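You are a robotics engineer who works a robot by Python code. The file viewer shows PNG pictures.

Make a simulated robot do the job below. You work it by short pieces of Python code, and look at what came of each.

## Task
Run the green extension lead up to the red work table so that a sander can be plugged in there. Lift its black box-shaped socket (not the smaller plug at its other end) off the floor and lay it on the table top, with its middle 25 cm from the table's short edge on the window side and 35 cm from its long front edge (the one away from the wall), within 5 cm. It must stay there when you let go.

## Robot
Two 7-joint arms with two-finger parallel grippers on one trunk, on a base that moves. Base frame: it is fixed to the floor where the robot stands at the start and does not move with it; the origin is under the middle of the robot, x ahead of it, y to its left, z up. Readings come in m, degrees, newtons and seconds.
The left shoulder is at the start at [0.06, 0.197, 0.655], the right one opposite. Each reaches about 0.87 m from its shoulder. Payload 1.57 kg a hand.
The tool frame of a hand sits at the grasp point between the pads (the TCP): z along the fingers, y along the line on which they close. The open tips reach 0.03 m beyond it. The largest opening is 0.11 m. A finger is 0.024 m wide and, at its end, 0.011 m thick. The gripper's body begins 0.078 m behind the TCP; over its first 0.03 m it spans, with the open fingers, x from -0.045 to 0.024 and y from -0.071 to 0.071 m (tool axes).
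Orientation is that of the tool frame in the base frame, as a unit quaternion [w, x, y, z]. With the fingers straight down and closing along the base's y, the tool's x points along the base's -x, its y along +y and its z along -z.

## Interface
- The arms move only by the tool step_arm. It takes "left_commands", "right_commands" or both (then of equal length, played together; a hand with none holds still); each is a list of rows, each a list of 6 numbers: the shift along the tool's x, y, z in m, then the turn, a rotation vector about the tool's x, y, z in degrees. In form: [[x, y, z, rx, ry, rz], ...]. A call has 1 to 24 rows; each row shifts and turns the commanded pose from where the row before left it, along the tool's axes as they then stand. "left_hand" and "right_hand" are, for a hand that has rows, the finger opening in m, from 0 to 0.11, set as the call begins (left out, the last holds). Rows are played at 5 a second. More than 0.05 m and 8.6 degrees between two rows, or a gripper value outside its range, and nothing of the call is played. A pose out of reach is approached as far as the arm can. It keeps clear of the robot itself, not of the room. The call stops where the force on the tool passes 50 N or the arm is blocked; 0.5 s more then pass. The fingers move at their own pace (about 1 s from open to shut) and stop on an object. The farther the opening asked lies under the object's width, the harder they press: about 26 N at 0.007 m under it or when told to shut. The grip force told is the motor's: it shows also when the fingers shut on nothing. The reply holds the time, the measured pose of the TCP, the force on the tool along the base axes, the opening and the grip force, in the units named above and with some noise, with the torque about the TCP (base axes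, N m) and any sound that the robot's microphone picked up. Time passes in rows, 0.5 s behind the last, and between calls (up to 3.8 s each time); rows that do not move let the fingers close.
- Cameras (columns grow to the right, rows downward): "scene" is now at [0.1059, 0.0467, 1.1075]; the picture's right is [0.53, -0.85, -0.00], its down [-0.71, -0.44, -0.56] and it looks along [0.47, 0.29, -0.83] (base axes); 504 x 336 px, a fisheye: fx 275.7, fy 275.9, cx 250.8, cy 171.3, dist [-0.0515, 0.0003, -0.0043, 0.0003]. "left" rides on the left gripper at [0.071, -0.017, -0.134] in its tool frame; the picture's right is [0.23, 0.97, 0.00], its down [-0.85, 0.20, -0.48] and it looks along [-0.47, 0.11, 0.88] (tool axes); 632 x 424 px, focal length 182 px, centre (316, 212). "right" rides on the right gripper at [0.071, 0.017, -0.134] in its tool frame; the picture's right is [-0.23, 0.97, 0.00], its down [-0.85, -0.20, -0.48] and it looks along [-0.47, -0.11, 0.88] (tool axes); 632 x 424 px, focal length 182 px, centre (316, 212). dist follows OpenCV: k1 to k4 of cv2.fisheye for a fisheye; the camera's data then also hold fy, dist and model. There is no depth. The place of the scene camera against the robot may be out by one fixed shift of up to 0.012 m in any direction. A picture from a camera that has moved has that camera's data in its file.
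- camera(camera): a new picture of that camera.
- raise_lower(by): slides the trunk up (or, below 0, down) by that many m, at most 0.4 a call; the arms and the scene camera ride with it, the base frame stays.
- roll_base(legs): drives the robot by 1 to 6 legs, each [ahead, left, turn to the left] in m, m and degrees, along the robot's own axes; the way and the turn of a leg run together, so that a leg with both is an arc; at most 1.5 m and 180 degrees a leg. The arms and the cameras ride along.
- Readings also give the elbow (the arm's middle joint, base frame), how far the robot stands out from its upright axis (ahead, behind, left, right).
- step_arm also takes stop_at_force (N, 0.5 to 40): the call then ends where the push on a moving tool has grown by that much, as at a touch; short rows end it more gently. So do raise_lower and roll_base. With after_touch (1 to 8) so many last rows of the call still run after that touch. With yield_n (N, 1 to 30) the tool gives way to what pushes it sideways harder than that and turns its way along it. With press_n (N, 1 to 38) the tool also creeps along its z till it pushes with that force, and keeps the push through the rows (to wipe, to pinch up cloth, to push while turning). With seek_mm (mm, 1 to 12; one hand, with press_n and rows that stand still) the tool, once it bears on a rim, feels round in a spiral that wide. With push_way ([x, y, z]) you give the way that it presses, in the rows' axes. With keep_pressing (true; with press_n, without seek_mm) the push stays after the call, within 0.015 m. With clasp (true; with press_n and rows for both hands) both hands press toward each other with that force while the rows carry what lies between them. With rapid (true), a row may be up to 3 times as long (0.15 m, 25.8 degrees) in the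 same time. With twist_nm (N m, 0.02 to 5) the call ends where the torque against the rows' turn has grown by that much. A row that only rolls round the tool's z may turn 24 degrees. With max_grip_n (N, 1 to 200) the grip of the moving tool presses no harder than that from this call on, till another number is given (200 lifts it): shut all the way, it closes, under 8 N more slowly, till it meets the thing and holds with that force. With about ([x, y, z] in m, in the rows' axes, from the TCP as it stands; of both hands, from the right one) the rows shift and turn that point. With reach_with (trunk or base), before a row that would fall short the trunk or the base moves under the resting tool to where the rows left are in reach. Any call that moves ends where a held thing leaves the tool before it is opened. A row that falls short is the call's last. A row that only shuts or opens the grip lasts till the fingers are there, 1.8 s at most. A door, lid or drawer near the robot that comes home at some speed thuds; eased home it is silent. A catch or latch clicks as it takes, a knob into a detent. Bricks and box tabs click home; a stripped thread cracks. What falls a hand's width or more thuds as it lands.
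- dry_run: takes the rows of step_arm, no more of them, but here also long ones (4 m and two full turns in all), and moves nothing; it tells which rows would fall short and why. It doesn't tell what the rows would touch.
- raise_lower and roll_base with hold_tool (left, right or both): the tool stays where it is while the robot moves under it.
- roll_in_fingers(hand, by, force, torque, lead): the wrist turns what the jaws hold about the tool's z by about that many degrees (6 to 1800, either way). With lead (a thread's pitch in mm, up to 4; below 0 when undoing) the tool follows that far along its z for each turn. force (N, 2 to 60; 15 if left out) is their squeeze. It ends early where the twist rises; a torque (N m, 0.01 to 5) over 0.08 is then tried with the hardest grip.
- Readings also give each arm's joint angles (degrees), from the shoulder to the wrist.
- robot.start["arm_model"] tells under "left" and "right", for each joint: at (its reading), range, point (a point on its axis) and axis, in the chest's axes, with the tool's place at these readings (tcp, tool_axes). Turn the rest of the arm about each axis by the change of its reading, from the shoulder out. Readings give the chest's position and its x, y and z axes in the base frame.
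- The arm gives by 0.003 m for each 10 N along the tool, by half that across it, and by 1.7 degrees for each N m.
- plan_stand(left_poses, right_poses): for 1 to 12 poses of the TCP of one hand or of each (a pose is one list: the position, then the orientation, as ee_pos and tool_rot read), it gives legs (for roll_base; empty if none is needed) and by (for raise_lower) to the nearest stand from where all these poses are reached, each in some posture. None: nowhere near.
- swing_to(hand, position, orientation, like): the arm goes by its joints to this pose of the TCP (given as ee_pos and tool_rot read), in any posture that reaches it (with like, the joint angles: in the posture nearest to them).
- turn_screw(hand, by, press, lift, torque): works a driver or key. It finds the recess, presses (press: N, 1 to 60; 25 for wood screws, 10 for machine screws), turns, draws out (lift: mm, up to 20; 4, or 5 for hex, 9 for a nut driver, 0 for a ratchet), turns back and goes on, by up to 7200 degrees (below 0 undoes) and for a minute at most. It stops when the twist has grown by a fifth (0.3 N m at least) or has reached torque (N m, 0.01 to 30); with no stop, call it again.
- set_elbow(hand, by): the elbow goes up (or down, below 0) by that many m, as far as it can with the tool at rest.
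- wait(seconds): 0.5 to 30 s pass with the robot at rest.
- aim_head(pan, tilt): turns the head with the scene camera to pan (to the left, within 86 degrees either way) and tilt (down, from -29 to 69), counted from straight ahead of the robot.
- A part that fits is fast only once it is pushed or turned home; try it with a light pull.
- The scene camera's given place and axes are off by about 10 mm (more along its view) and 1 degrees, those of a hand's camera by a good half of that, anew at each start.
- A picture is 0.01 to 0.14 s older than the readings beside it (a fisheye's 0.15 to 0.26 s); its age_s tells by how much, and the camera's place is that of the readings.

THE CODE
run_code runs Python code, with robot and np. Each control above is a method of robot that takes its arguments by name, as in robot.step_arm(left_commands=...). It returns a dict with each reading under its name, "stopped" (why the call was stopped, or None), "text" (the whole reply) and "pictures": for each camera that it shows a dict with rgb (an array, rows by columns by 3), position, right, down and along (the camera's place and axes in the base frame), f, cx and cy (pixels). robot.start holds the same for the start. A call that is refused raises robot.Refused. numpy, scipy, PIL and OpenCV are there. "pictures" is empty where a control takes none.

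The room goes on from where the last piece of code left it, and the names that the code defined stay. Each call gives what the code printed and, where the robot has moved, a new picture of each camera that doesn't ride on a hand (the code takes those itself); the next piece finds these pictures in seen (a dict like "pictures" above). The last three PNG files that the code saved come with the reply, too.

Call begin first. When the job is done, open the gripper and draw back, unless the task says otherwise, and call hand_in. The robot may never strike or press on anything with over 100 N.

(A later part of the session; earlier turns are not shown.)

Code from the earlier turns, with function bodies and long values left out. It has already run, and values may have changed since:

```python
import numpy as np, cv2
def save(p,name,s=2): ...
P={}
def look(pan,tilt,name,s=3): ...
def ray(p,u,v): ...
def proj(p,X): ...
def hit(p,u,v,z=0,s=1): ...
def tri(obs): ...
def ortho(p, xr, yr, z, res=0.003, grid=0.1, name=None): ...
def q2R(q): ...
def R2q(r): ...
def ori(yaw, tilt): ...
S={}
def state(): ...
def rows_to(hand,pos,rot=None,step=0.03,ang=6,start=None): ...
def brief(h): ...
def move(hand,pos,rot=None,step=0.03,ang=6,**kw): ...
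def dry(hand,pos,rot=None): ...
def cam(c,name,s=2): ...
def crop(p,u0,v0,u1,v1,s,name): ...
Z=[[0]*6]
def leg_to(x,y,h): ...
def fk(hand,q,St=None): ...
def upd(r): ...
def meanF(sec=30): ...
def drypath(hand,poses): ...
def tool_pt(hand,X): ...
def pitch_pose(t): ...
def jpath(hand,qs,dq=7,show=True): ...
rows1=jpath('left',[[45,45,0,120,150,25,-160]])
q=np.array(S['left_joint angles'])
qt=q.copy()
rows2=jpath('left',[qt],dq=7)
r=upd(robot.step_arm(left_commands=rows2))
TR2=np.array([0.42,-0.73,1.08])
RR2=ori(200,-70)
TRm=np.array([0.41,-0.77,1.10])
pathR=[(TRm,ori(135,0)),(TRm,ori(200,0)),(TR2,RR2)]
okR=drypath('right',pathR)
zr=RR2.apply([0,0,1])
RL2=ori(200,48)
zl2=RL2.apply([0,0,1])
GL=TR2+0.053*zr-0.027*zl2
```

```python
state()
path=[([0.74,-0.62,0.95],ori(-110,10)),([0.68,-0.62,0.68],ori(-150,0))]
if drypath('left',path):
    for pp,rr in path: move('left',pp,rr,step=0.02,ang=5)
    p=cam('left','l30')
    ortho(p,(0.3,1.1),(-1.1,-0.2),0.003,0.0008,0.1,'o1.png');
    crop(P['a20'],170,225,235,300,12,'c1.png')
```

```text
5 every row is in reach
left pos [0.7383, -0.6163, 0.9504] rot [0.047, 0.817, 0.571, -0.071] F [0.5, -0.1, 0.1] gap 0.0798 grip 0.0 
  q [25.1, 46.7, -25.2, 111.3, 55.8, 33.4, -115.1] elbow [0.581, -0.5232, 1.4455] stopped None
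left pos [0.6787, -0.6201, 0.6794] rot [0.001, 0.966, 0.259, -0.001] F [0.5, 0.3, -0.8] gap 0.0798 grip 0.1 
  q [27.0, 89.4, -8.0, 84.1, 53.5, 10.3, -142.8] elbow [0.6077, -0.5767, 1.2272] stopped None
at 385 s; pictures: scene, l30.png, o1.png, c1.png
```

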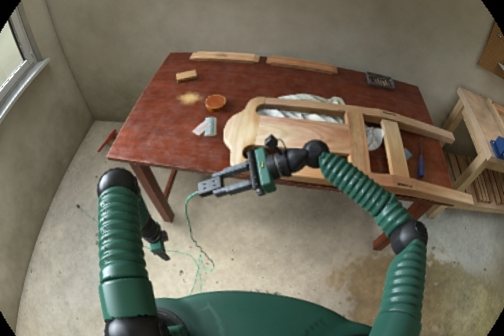

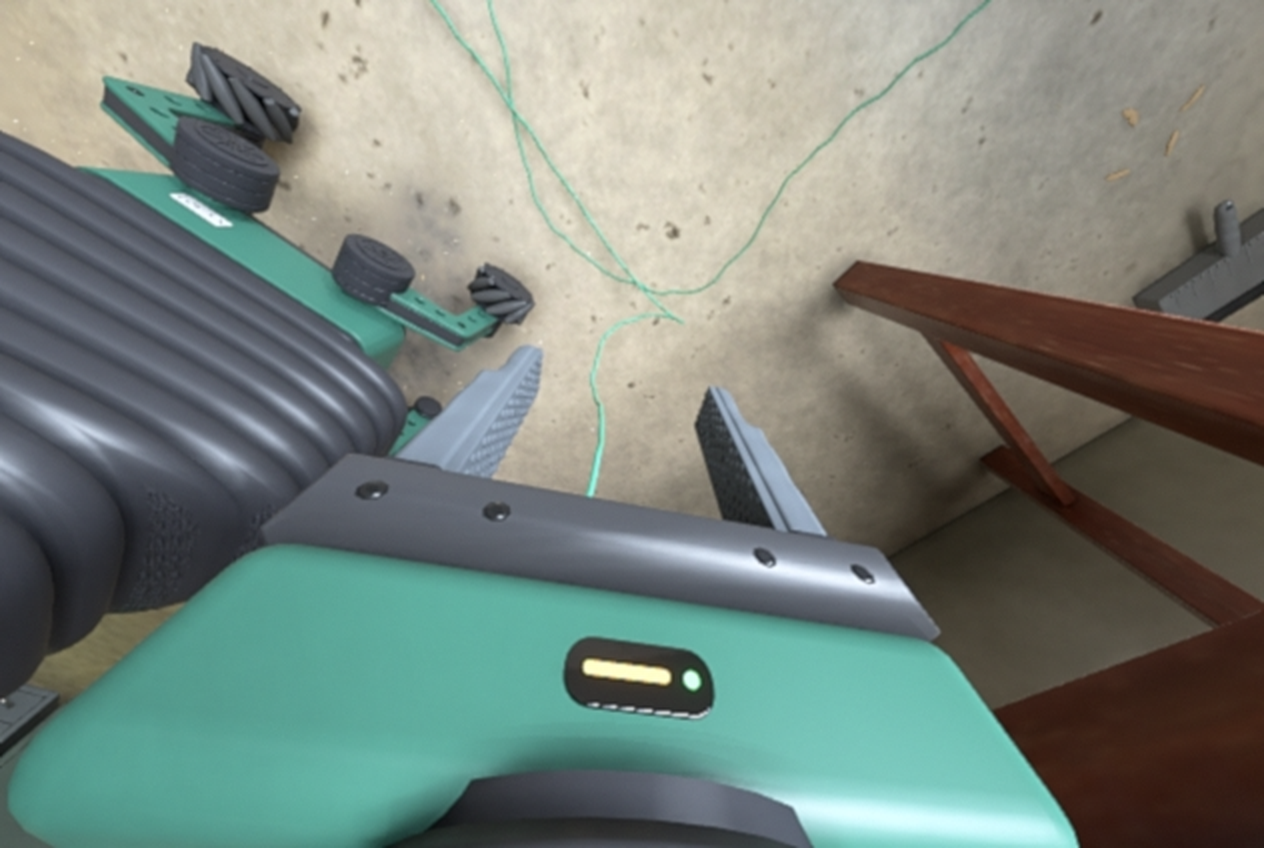

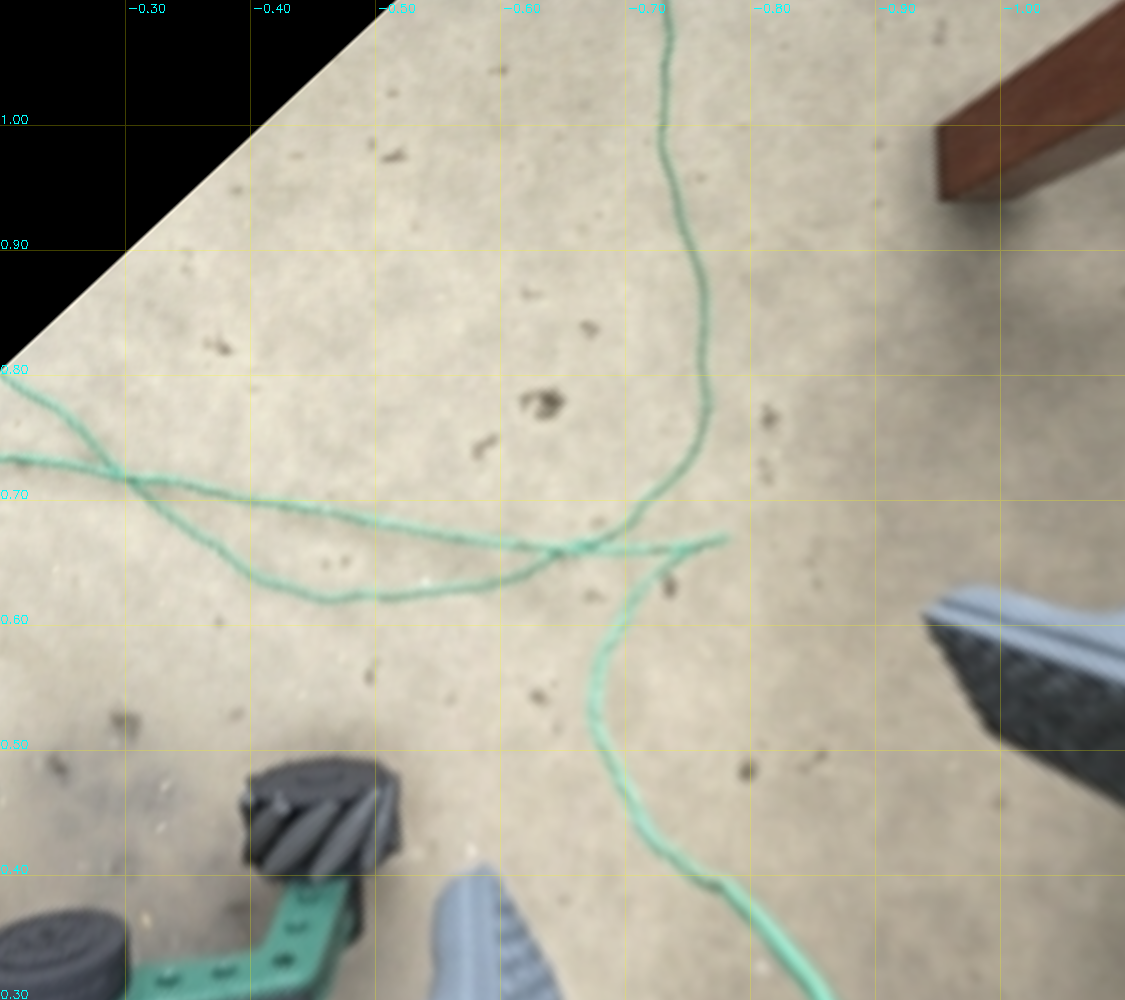

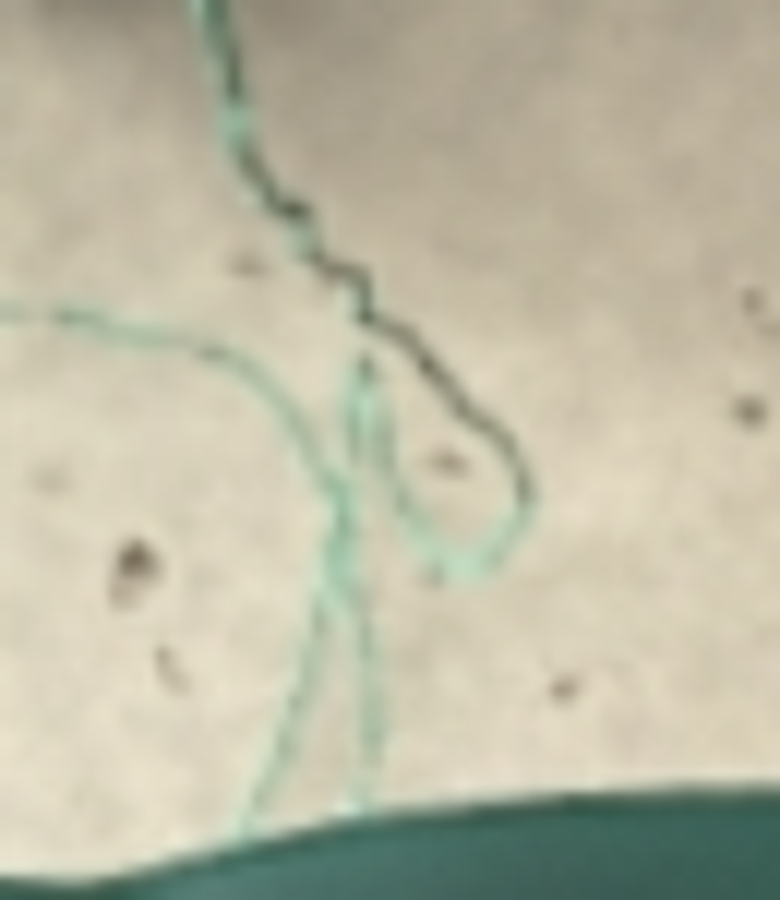

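```python
state()
TRn=np.array(S['right_ee_pos']); zr=q2R(S['right_tool_rot']).apply([0,0,1])
GL=TRn+0.053*zr-0.027*zl2
path=[([0.74,-0.62,0.95],ori(-110,10)),([0.72,-0.62,1.12],ori(-125,25)),(GL-0.07*zl2,RL2)]
if drypath('left',path+[(GL,RL2)]):
    for pp,rr in path: move('left',pp,rr,step=0.02,ang=4)
    p=cam('left','l31'); p=cam('scene','a21',3); p=cam('right','r14')
```

```text
6 every row is in reach
left pos [0.7413, -0.6216, 0.9495] rot [0.051, 0.817, 0.57, -0.071] F [0.8, 0.2, 0.1] gap 0.0798 grip 0.1 
  q [24.4, 47.4, -26.2, 110.5, 57.1, 34.0, -115.7] elbow [0.5795, -0.5289, 1.444] stopped None
left pos [0.721, -0.622, 1.1179] rot [0.098, 0.865, 0.453, -0.191] F [0.2, 0.3, 0.1] gap 0.0798 grip 0.1 
  q [28.6, 25.3, -29.3, 111.0, 45.2, 57.9, -121.9] elbow [0.5462, -0.4368, 1.5233] stopped None
left pos [0.5347, -0.6869, 1.1303] rot [0.069, 0.899, 0.156, -0.403] F [0.1, 0.3, -0.1] gap 0.0798 grip 0.0 
  q [26.0, 29.1, -12.7, 111.9, 53.4, 73.1, -143.6] elbow [0.5442, -0.464, 1.5083] stopped None
at 394 s; pictures: scene, l31.png, a21.png, r14.png
```

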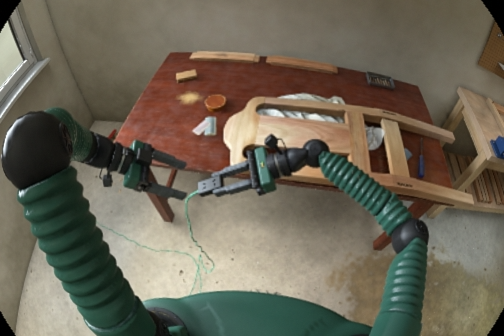

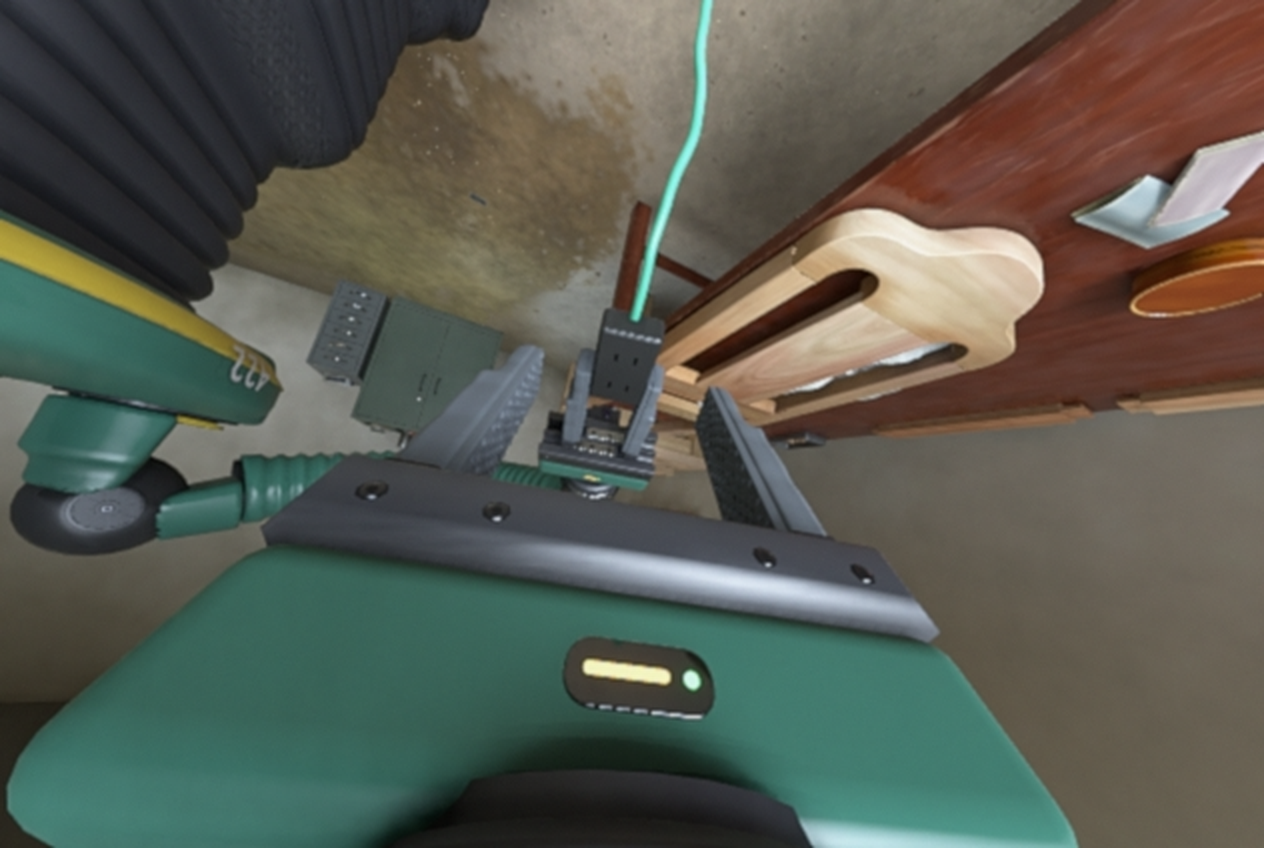

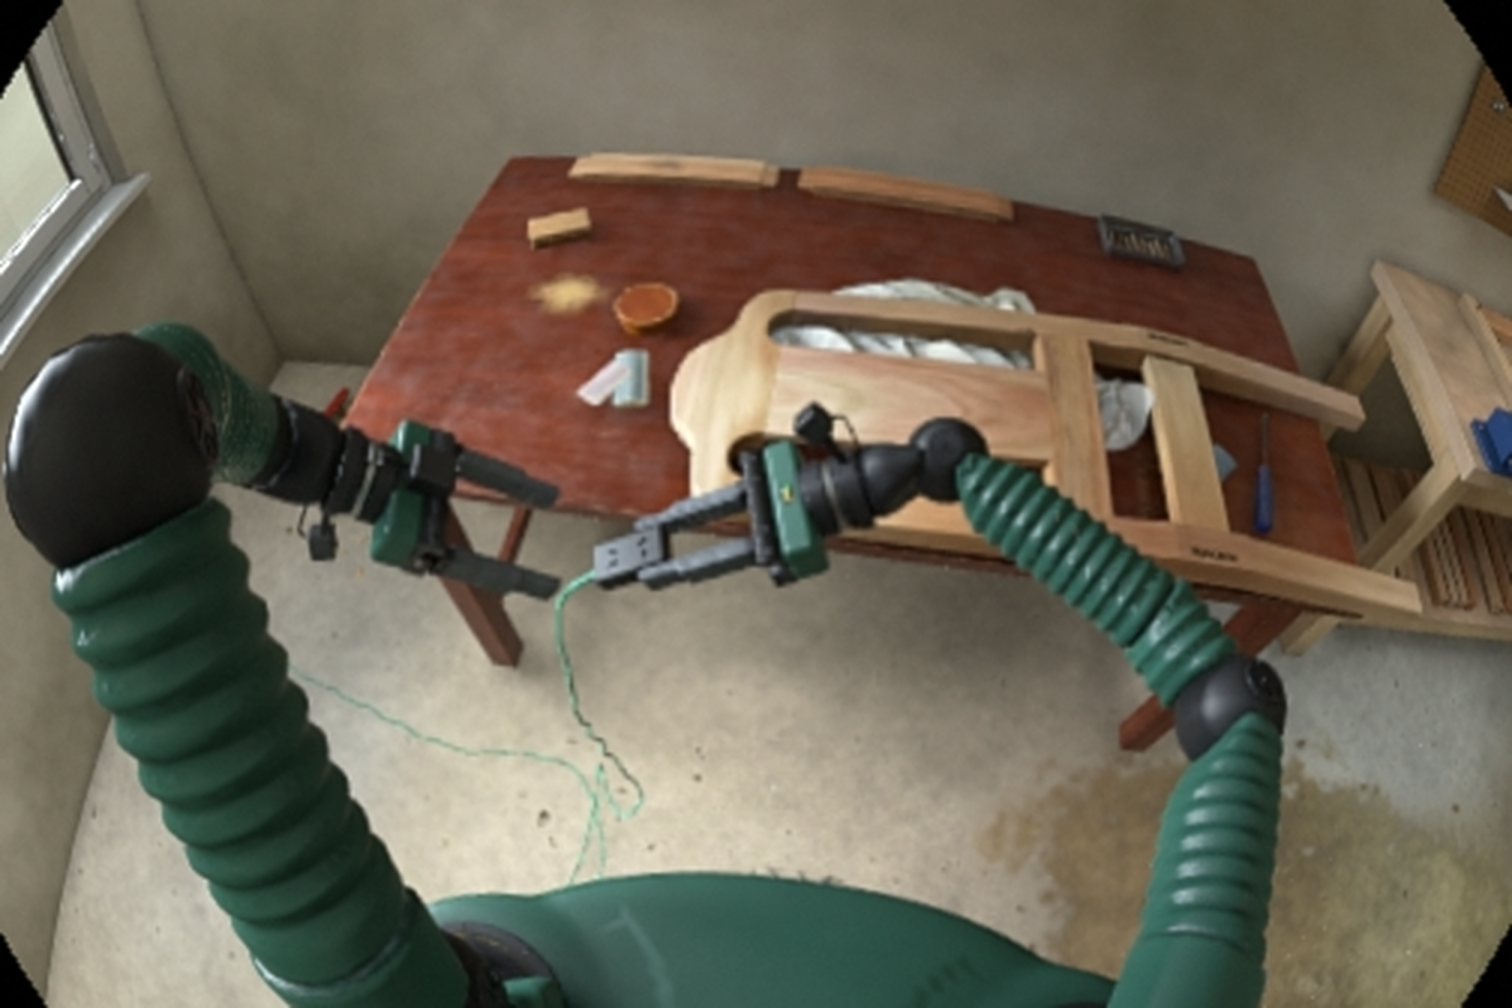

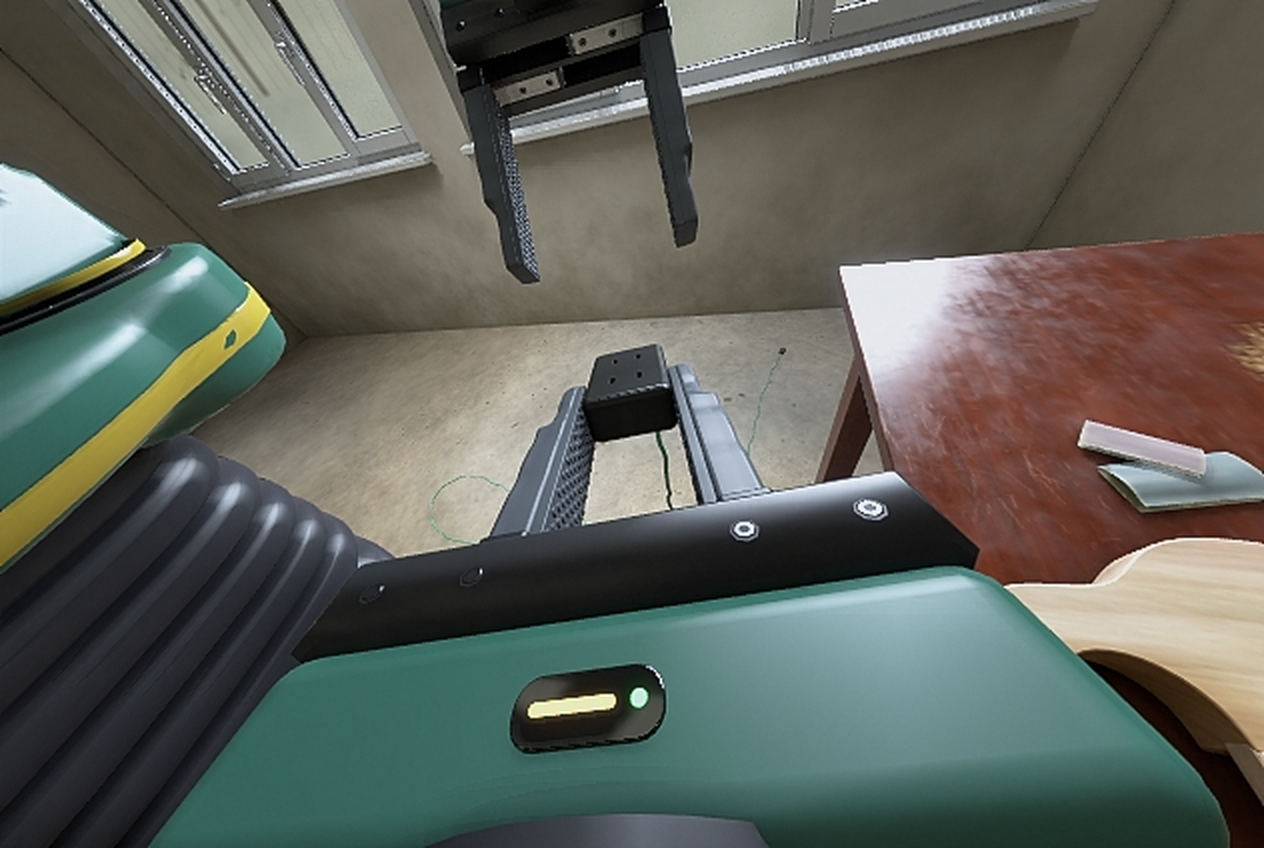

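```python
move('left',GL-0.03*zl2,RL2,step=0.01)
move('left',GL,RL2,step=0.004,stop_at_force=4)
p=cam('left','l32'); crop(p,230,130,390,250,7,'c2.png')
p=cam('right','r15'); crop(p,240,120,400,240,7,'c1.png')
p=cam('scene','a22',3); crop(p,170,155,240,215,12,'c3.png')
crop(P['l32'],230,130,390,250,7,'c2.png');crop(P['r15'],240,120,400,240,7,'c1.png');crop(p,170,155,240,215,12,'c3.png')
```

```text
left pos [0.5082, -0.6976, 1.1038] rot [0.075, 0.9, 0.16, -0.398] F [-0.4, -0.5, 1.1] gap 0.0798 grip 0.0 
  q [23.9, 31.1, -10.2, 114.8, 57.4, 67.0, -145.6] elbow [0.5383, -0.4785, 1.5058] stopped None
left pos [0.4865, -0.7065, 1.0809] rot [0.068, 0.899, 0.158, -0.404] F [-0.8, 0.0, -0.5] gap 0.0798 grip 0.0 
  q [22.4, 34.3, -7.9, 115.1, 60.2, 63.9, -146.9] elbow [0.539, -0.4936, 1.4909] stopped None
at 397 s; pictures: scene, c2.png, c1.png, c3.png
```

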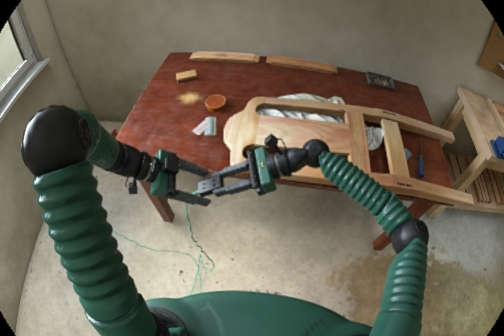

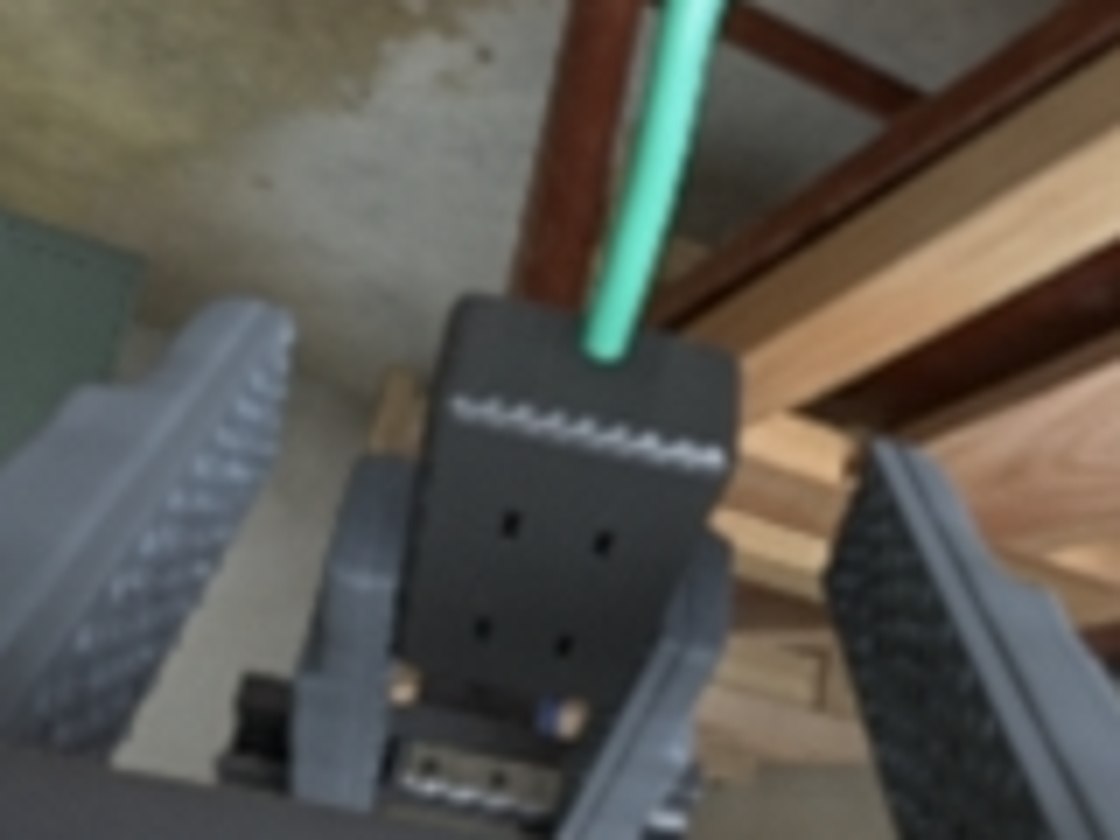

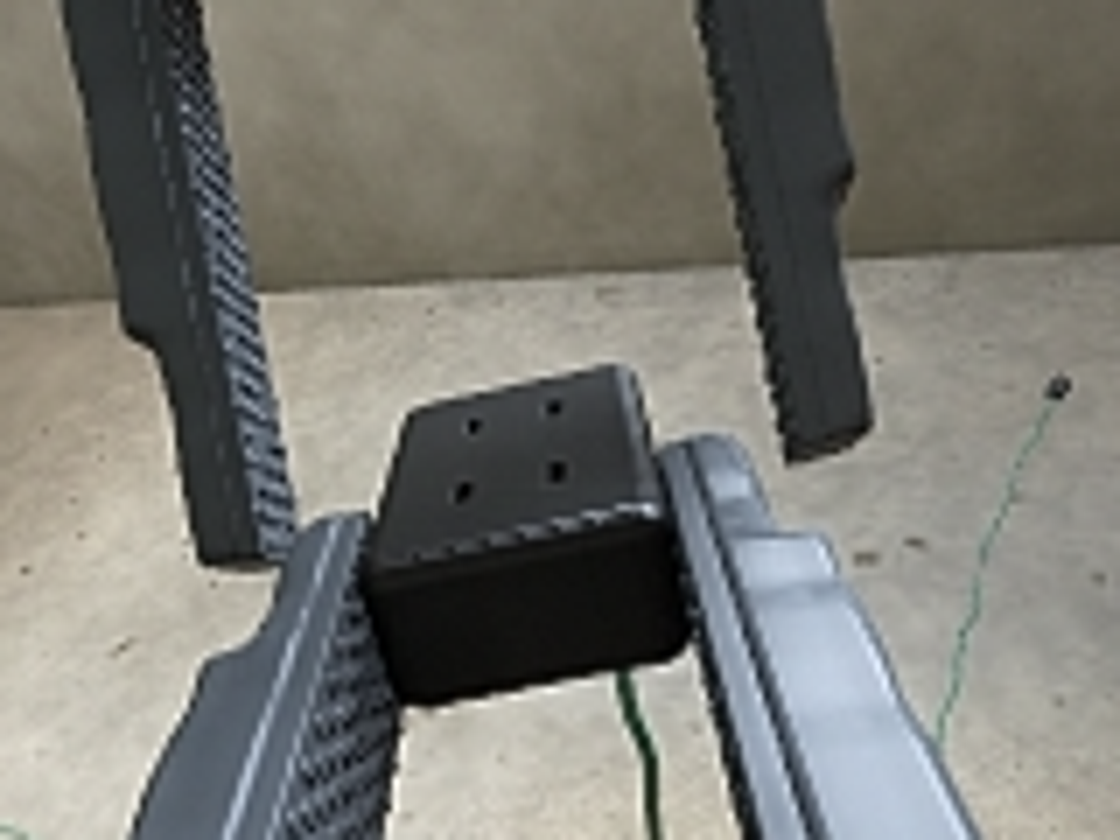

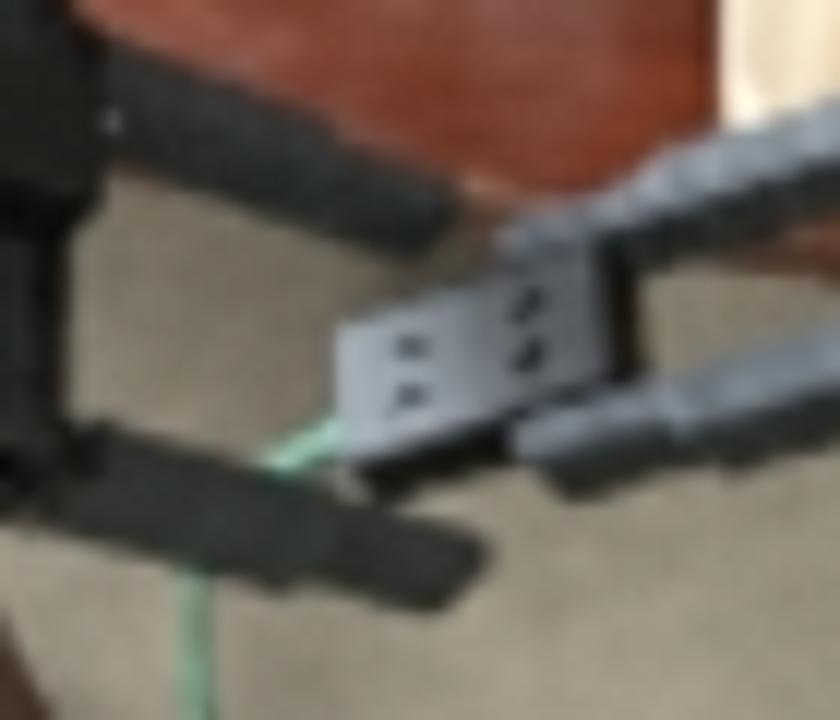

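```python
move('left',GL+0.0015*zl2,RL2,step=0.004)
r=upd(robot.step_arm(left_commands=Z*7,left_hand=0.0)); brief('left'); brief('right')
if 0.036<S['left_finger_gap']<0.042 and S['left_grip_force']>20:
    r=upd(robot.step_arm(right_commands=Z*5,right_hand=0.08)); brief('right')
    if drypath('right',[(TRn-0.10*zr,RR2)]): move('right',TRn-0.10*zr,RR2,step=0.01)
    p=cam('left','l33'); p=cam('right','r16'); p=cam('scene','a23',3)
```

```text
left pos [0.4861, -0.707, 1.0825] rot [0.071, 0.901, 0.156, -0.399] F [-0.3, -0.8, -0.3] gap 0.0798 grip 0.0 
  q [22.2, 33.8, -7.9, 115.4, 60.3, 63.2, -147.1] elbow [0.5398, -0.4903, 1.4954] stopped None
left pos [0.4851, -0.7072, 1.0816] rot [0.07, 0.9, 0.159, -0.399] F [-1.1, 0.7, -0.6] gap 0.0391 grip 25.5 
  q [22.2, 33.6, -7.8, 115.9, 60.5, 62.9, -147.1] elbow [0.5405, -0.4897, 1.4952] stopped None
right pos [0.421, -0.7298, 1.0821] rot [-0.096, 0.808, 0.142, 0.564] F [1.2, 0.0, 0.9] gap 0.039 grip 26.2 
  q [28.4, 106.4, 93.1, 84.9, 137.2, -54.4, -73.3] elbow [-0.041, -0.6113, 1.1712] stopped None
right pos [0.4204, -0.73, 1.0824] rot [-0.096, 0.805, 0.141, 0.568] F [0.1, 0.1, -0.1] gap 0.0798 grip 0.1 
  q [28.5, 106.7, 93.2, 84.8, 137.4, -54.6, -73.5] elbow [-0.0434, -0.6136, 1.1673] stopped None
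1 every row is in reach
right pos [0.3311, -0.7634, 1.1162] rot [-0.1, 0.807, 0.145, 0.564] F [0.3, -0.2, -0.4] gap 0.0798 grip 0.1 
  q [36.4, 104.0, 97.1, 81.6, 140.8, -67.3, -75.8] elbow [-0.0837, -0.6016, 1.1876] stopped None
at 405 s; pictures: scene, l33.png, r16.png, a23.png
```

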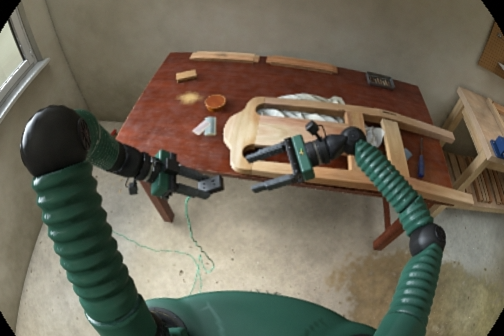

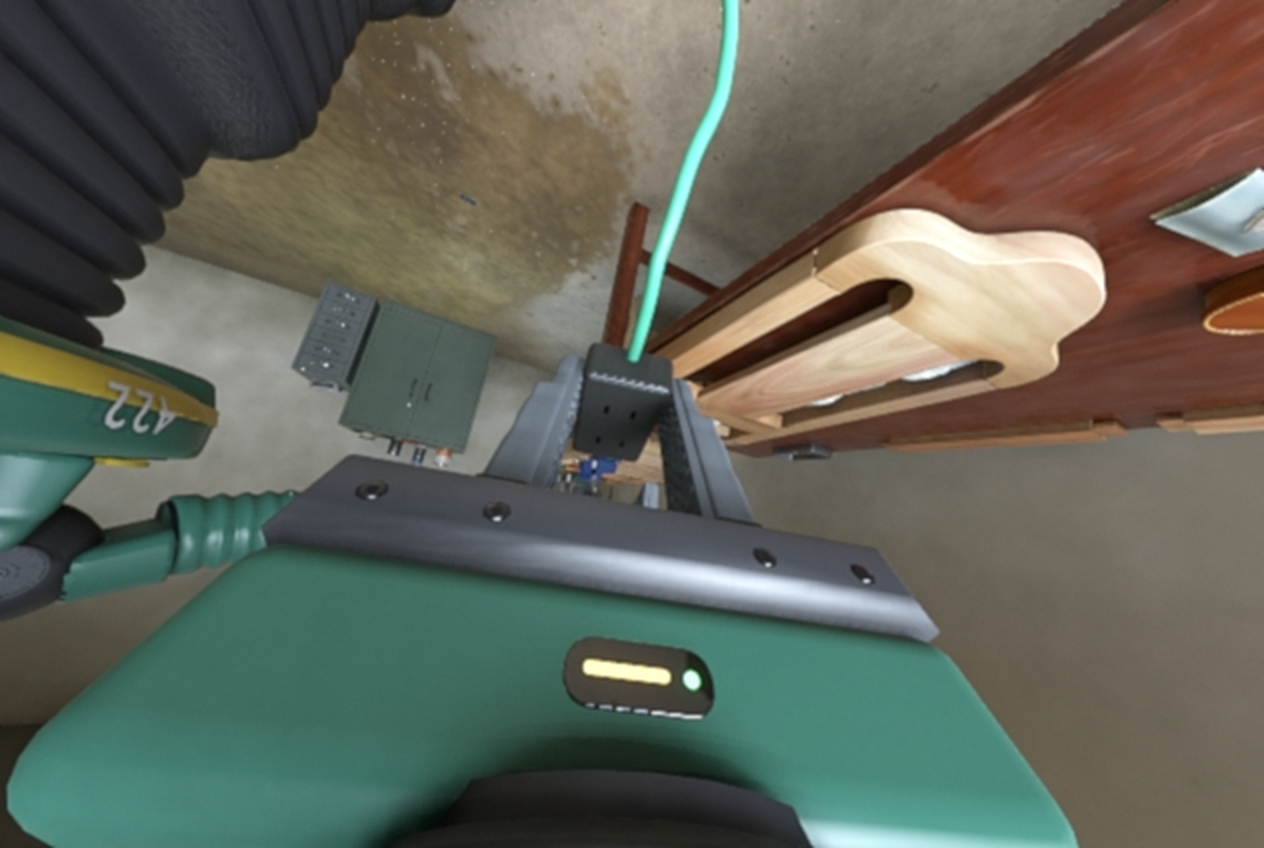

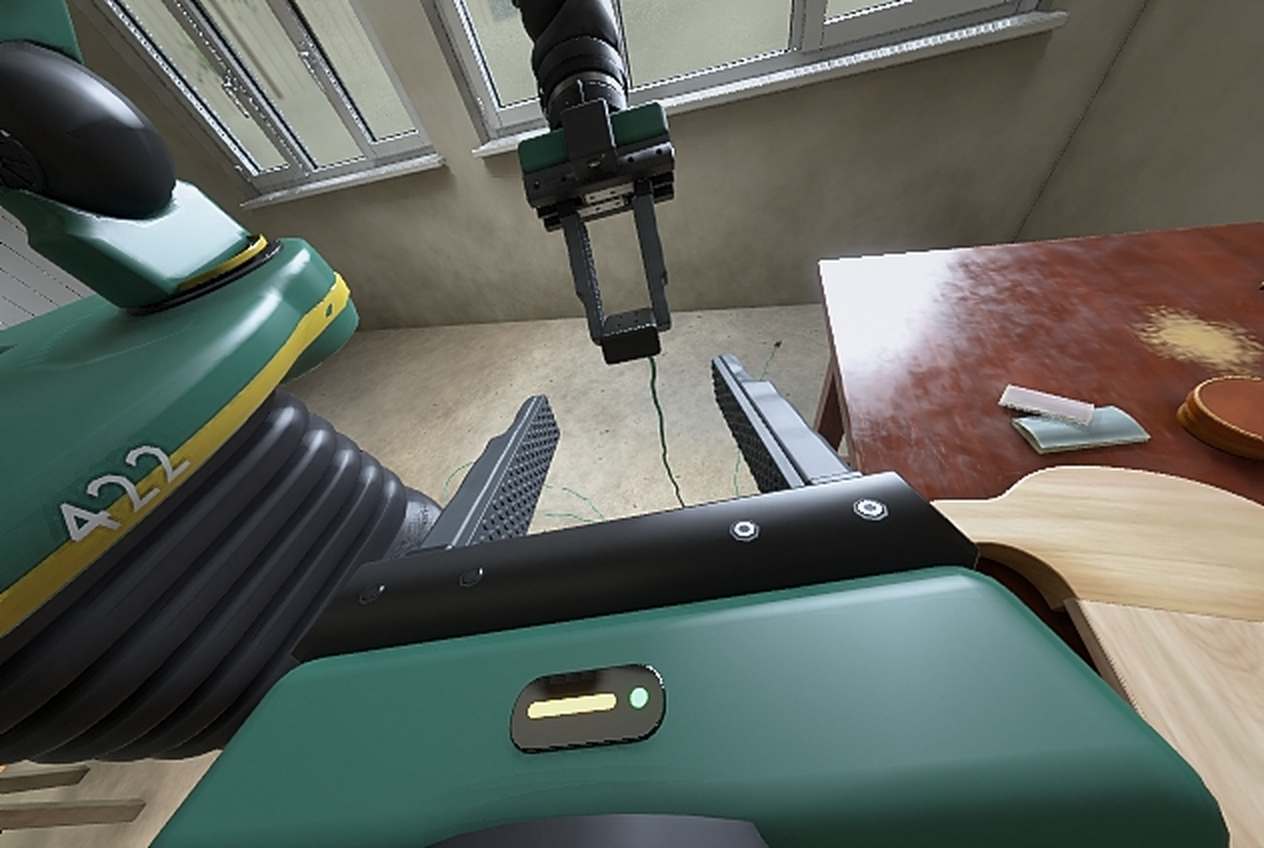

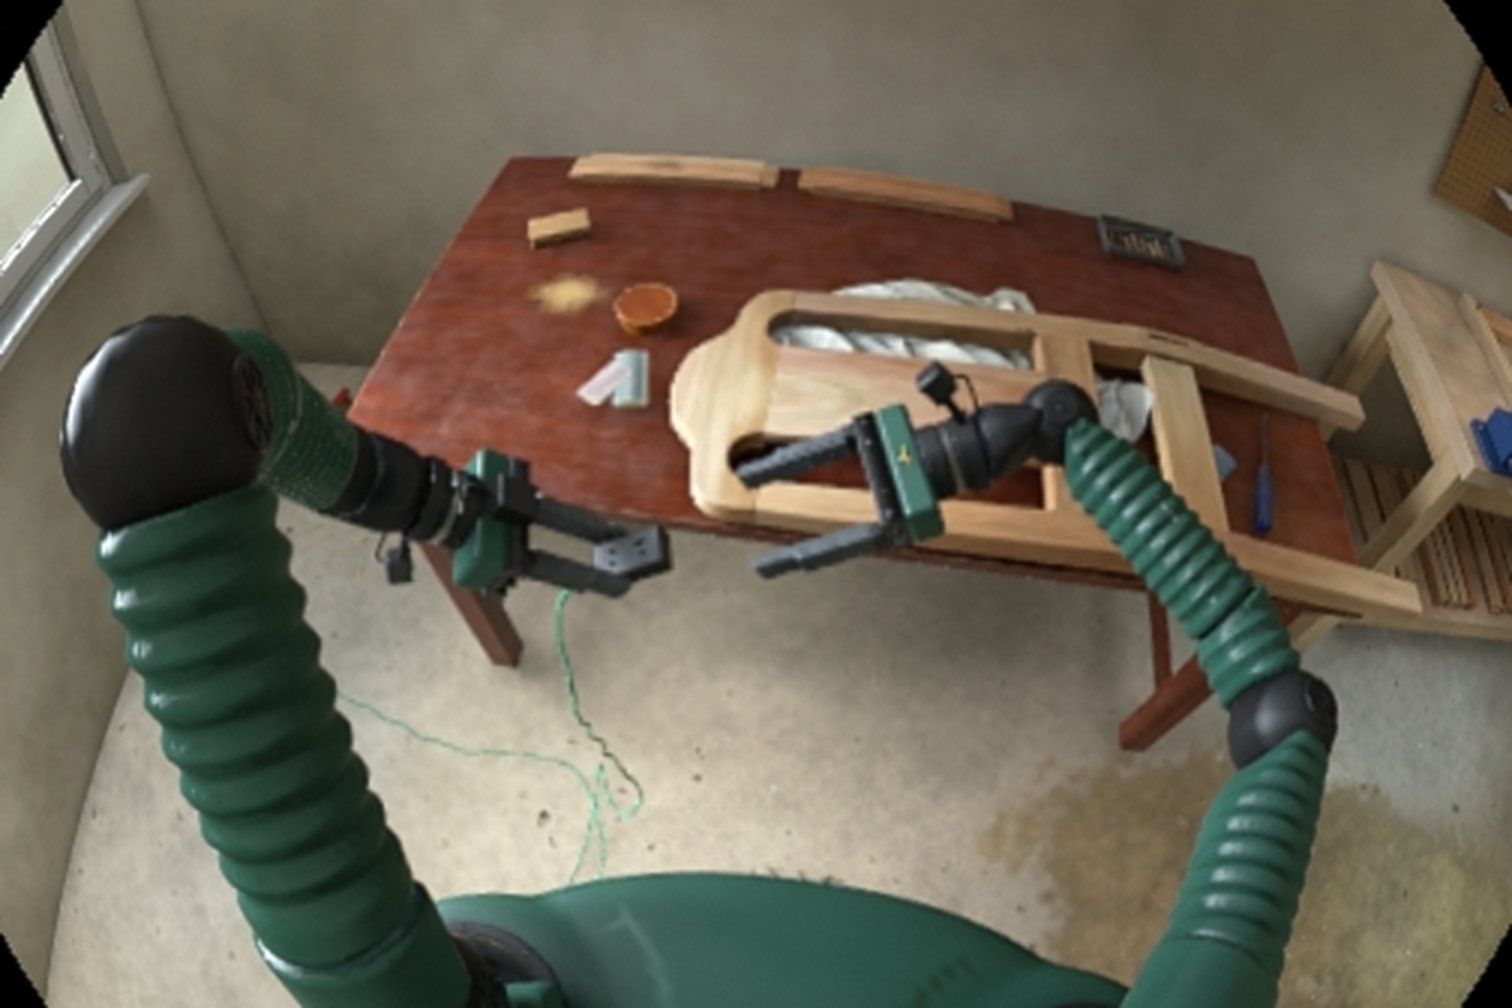

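```python
state()
pl=[([0.62,-0.70,1.12],ori(-125,35)),([0.84,-0.72,1.15],ori(-87,28))]
pr=[([0.28,-0.74,1.13],ori(195,-40))]
if drypath('left',pl):
    for pp,rr in pl: move('left',pp,rr,step=0.012,ang=3)
if drypath('right',pr):
    for pp,rr in pr: move('right',pp,rr,step=0.02,ang=4,right_hand=0.11)
r=upd(robot.raise_lower(by=0.15))
p=cam('left','l34'); p=cam('right','r17'); p=cam('scene','a24',3)
```

```text
4 every row is in reach
left pos [0.6209, -0.7002, 1.122] rot [0.141, 0.847, 0.438, -0.265] F [0.3, 0.1, -1.3] gap 0.0391 grip 26.0 
  q [22.0, 21.3, -20.5, 118.9, 58.9, 50.6, -122.0] elbow [0.5202, -0.436, 1.5349] stopped None
left pos [0.8381, -0.7205, 1.1473] rot [0.173, 0.667, 0.706, -0.164] F [0.3, 0.5, -0.9] gap 0.0391 grip 25.7 
  q [26.7, 37.0, -33.2, 88.2, 53.8, 53.3, -82.3] elbow [0.5695, -0.484, 1.4856] stopped None
2 every row is in reach
right pos [0.2791, -0.7387, 1.1329] rot [-0.044, 0.933, 0.12, 0.337] F [0.4, -0.1, -1.0] gap 0.1097 grip 0.1 
  q [43.4, 80.1, 92.5, 98.7, 130.9, -64.7, -53.2] elbow [-0.1152, -0.5851, 1.3111] stopped None
at 418 s; pictures: scene, l34.png, r17.png, a24.png
```

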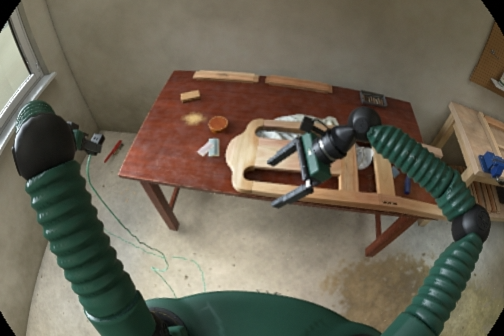

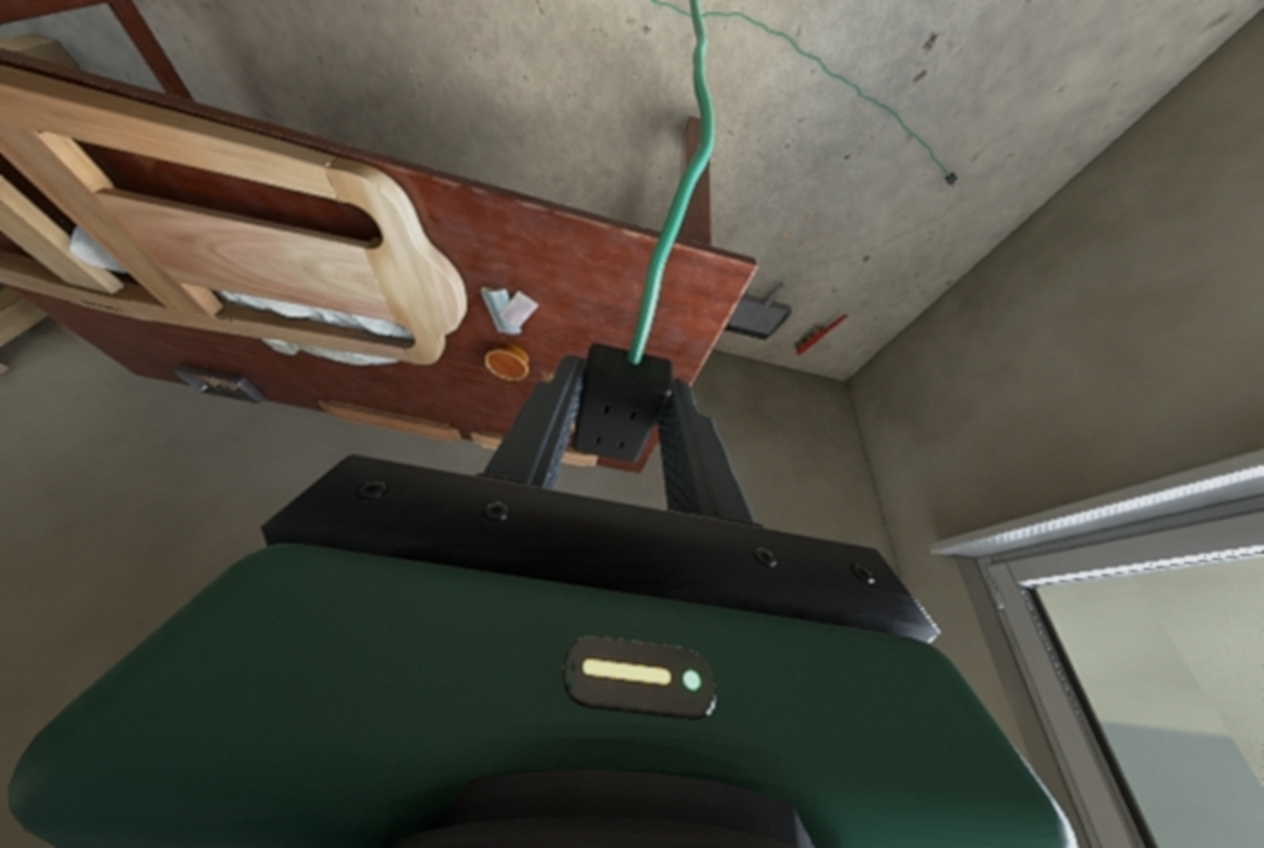

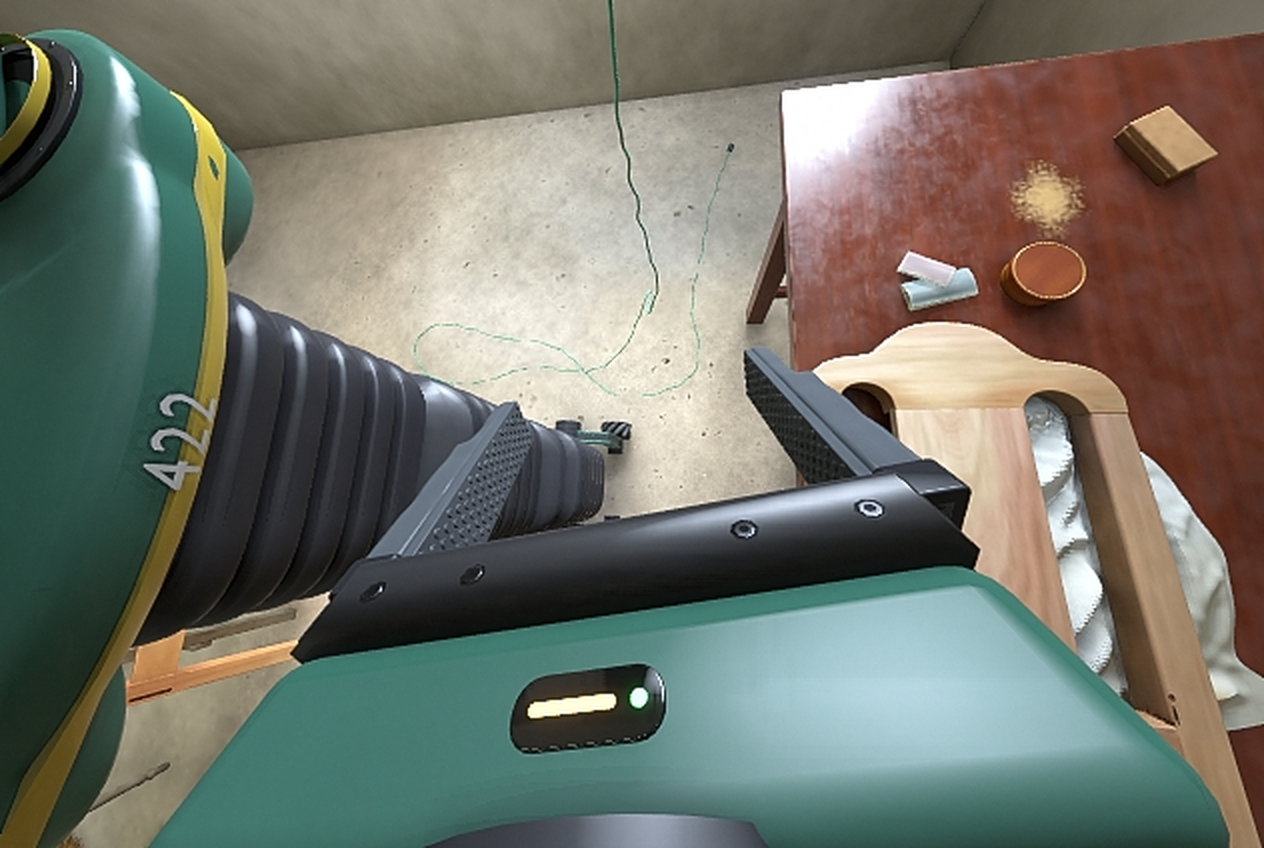

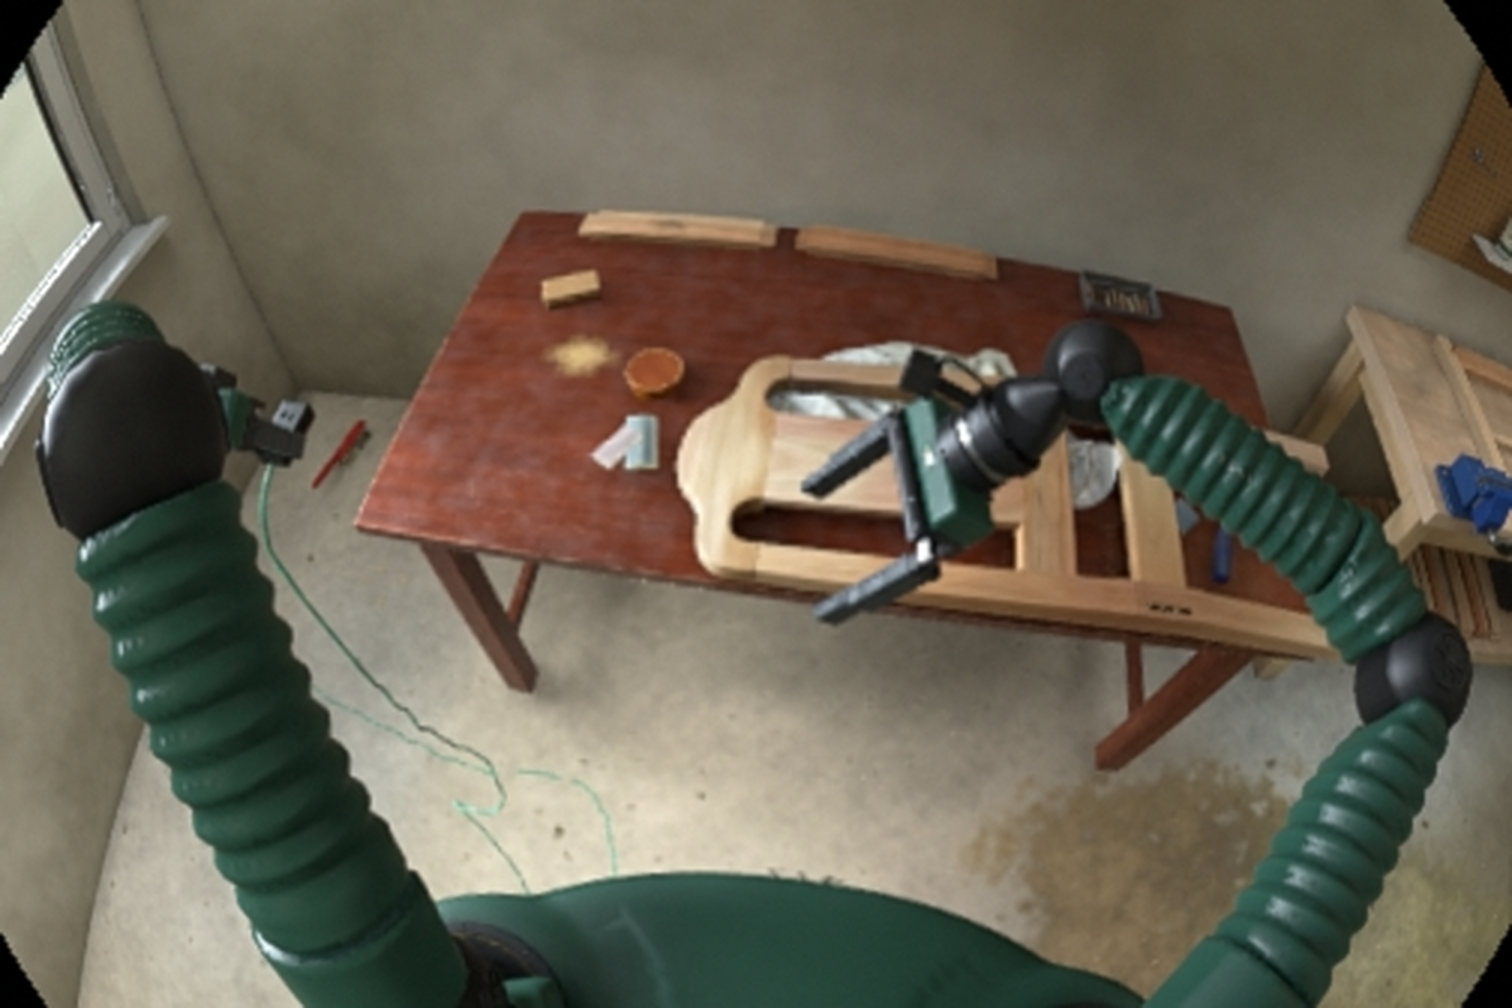

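```python
crop(P['r17'],280,110,370,210,9,'c1.png')
L=leg_to(0.29,-0.64,-87); print(L)
r=upd(robot.roll_base(legs=[L],stop_at_force=8)); brief('left'); brief('right'); print(S['robot x, y, heading'],S['stands out'])
p=cam('right','r18'); p=look(30,55,'a25',3)
```

```text
[0.3812796150676522, 0.023002124434296972, 0.4000000000000057]
left pos [0.8912, -1.0997, 1.2983] rot [0.175, 0.662, 0.71, -0.163] F [0.7, 0.4, -1.3] gap 0.0391 grip 26.2 
  q [25.9, 37.4, -34.5, 88.3, 54.9, 53.8, -82.9] elbow [0.6147, -0.8675, 1.637] stopped None
right pos [0.331, -1.126, 1.2838] rot [-0.048, 0.931, 0.128, 0.337] F [-0.5, -0.3, 0.2] gap 0.1097 grip 0.0 
  q [43.4, 79.7, 92.0, 98.8, 131.6, -64.2, -53.7] elbow [-0.0667, -0.9799, 1.4616] stopped None
[0.2974, -0.6473, -86.3] [0.57, 0.325, 0.623, 0.449]
a25 [ 0.3464 -0.7546  1.8603] [ 0.3165 -0.4764 -0.8203]
at 427 s; pictures: scene, c1.png, r18.png, a25.png
```

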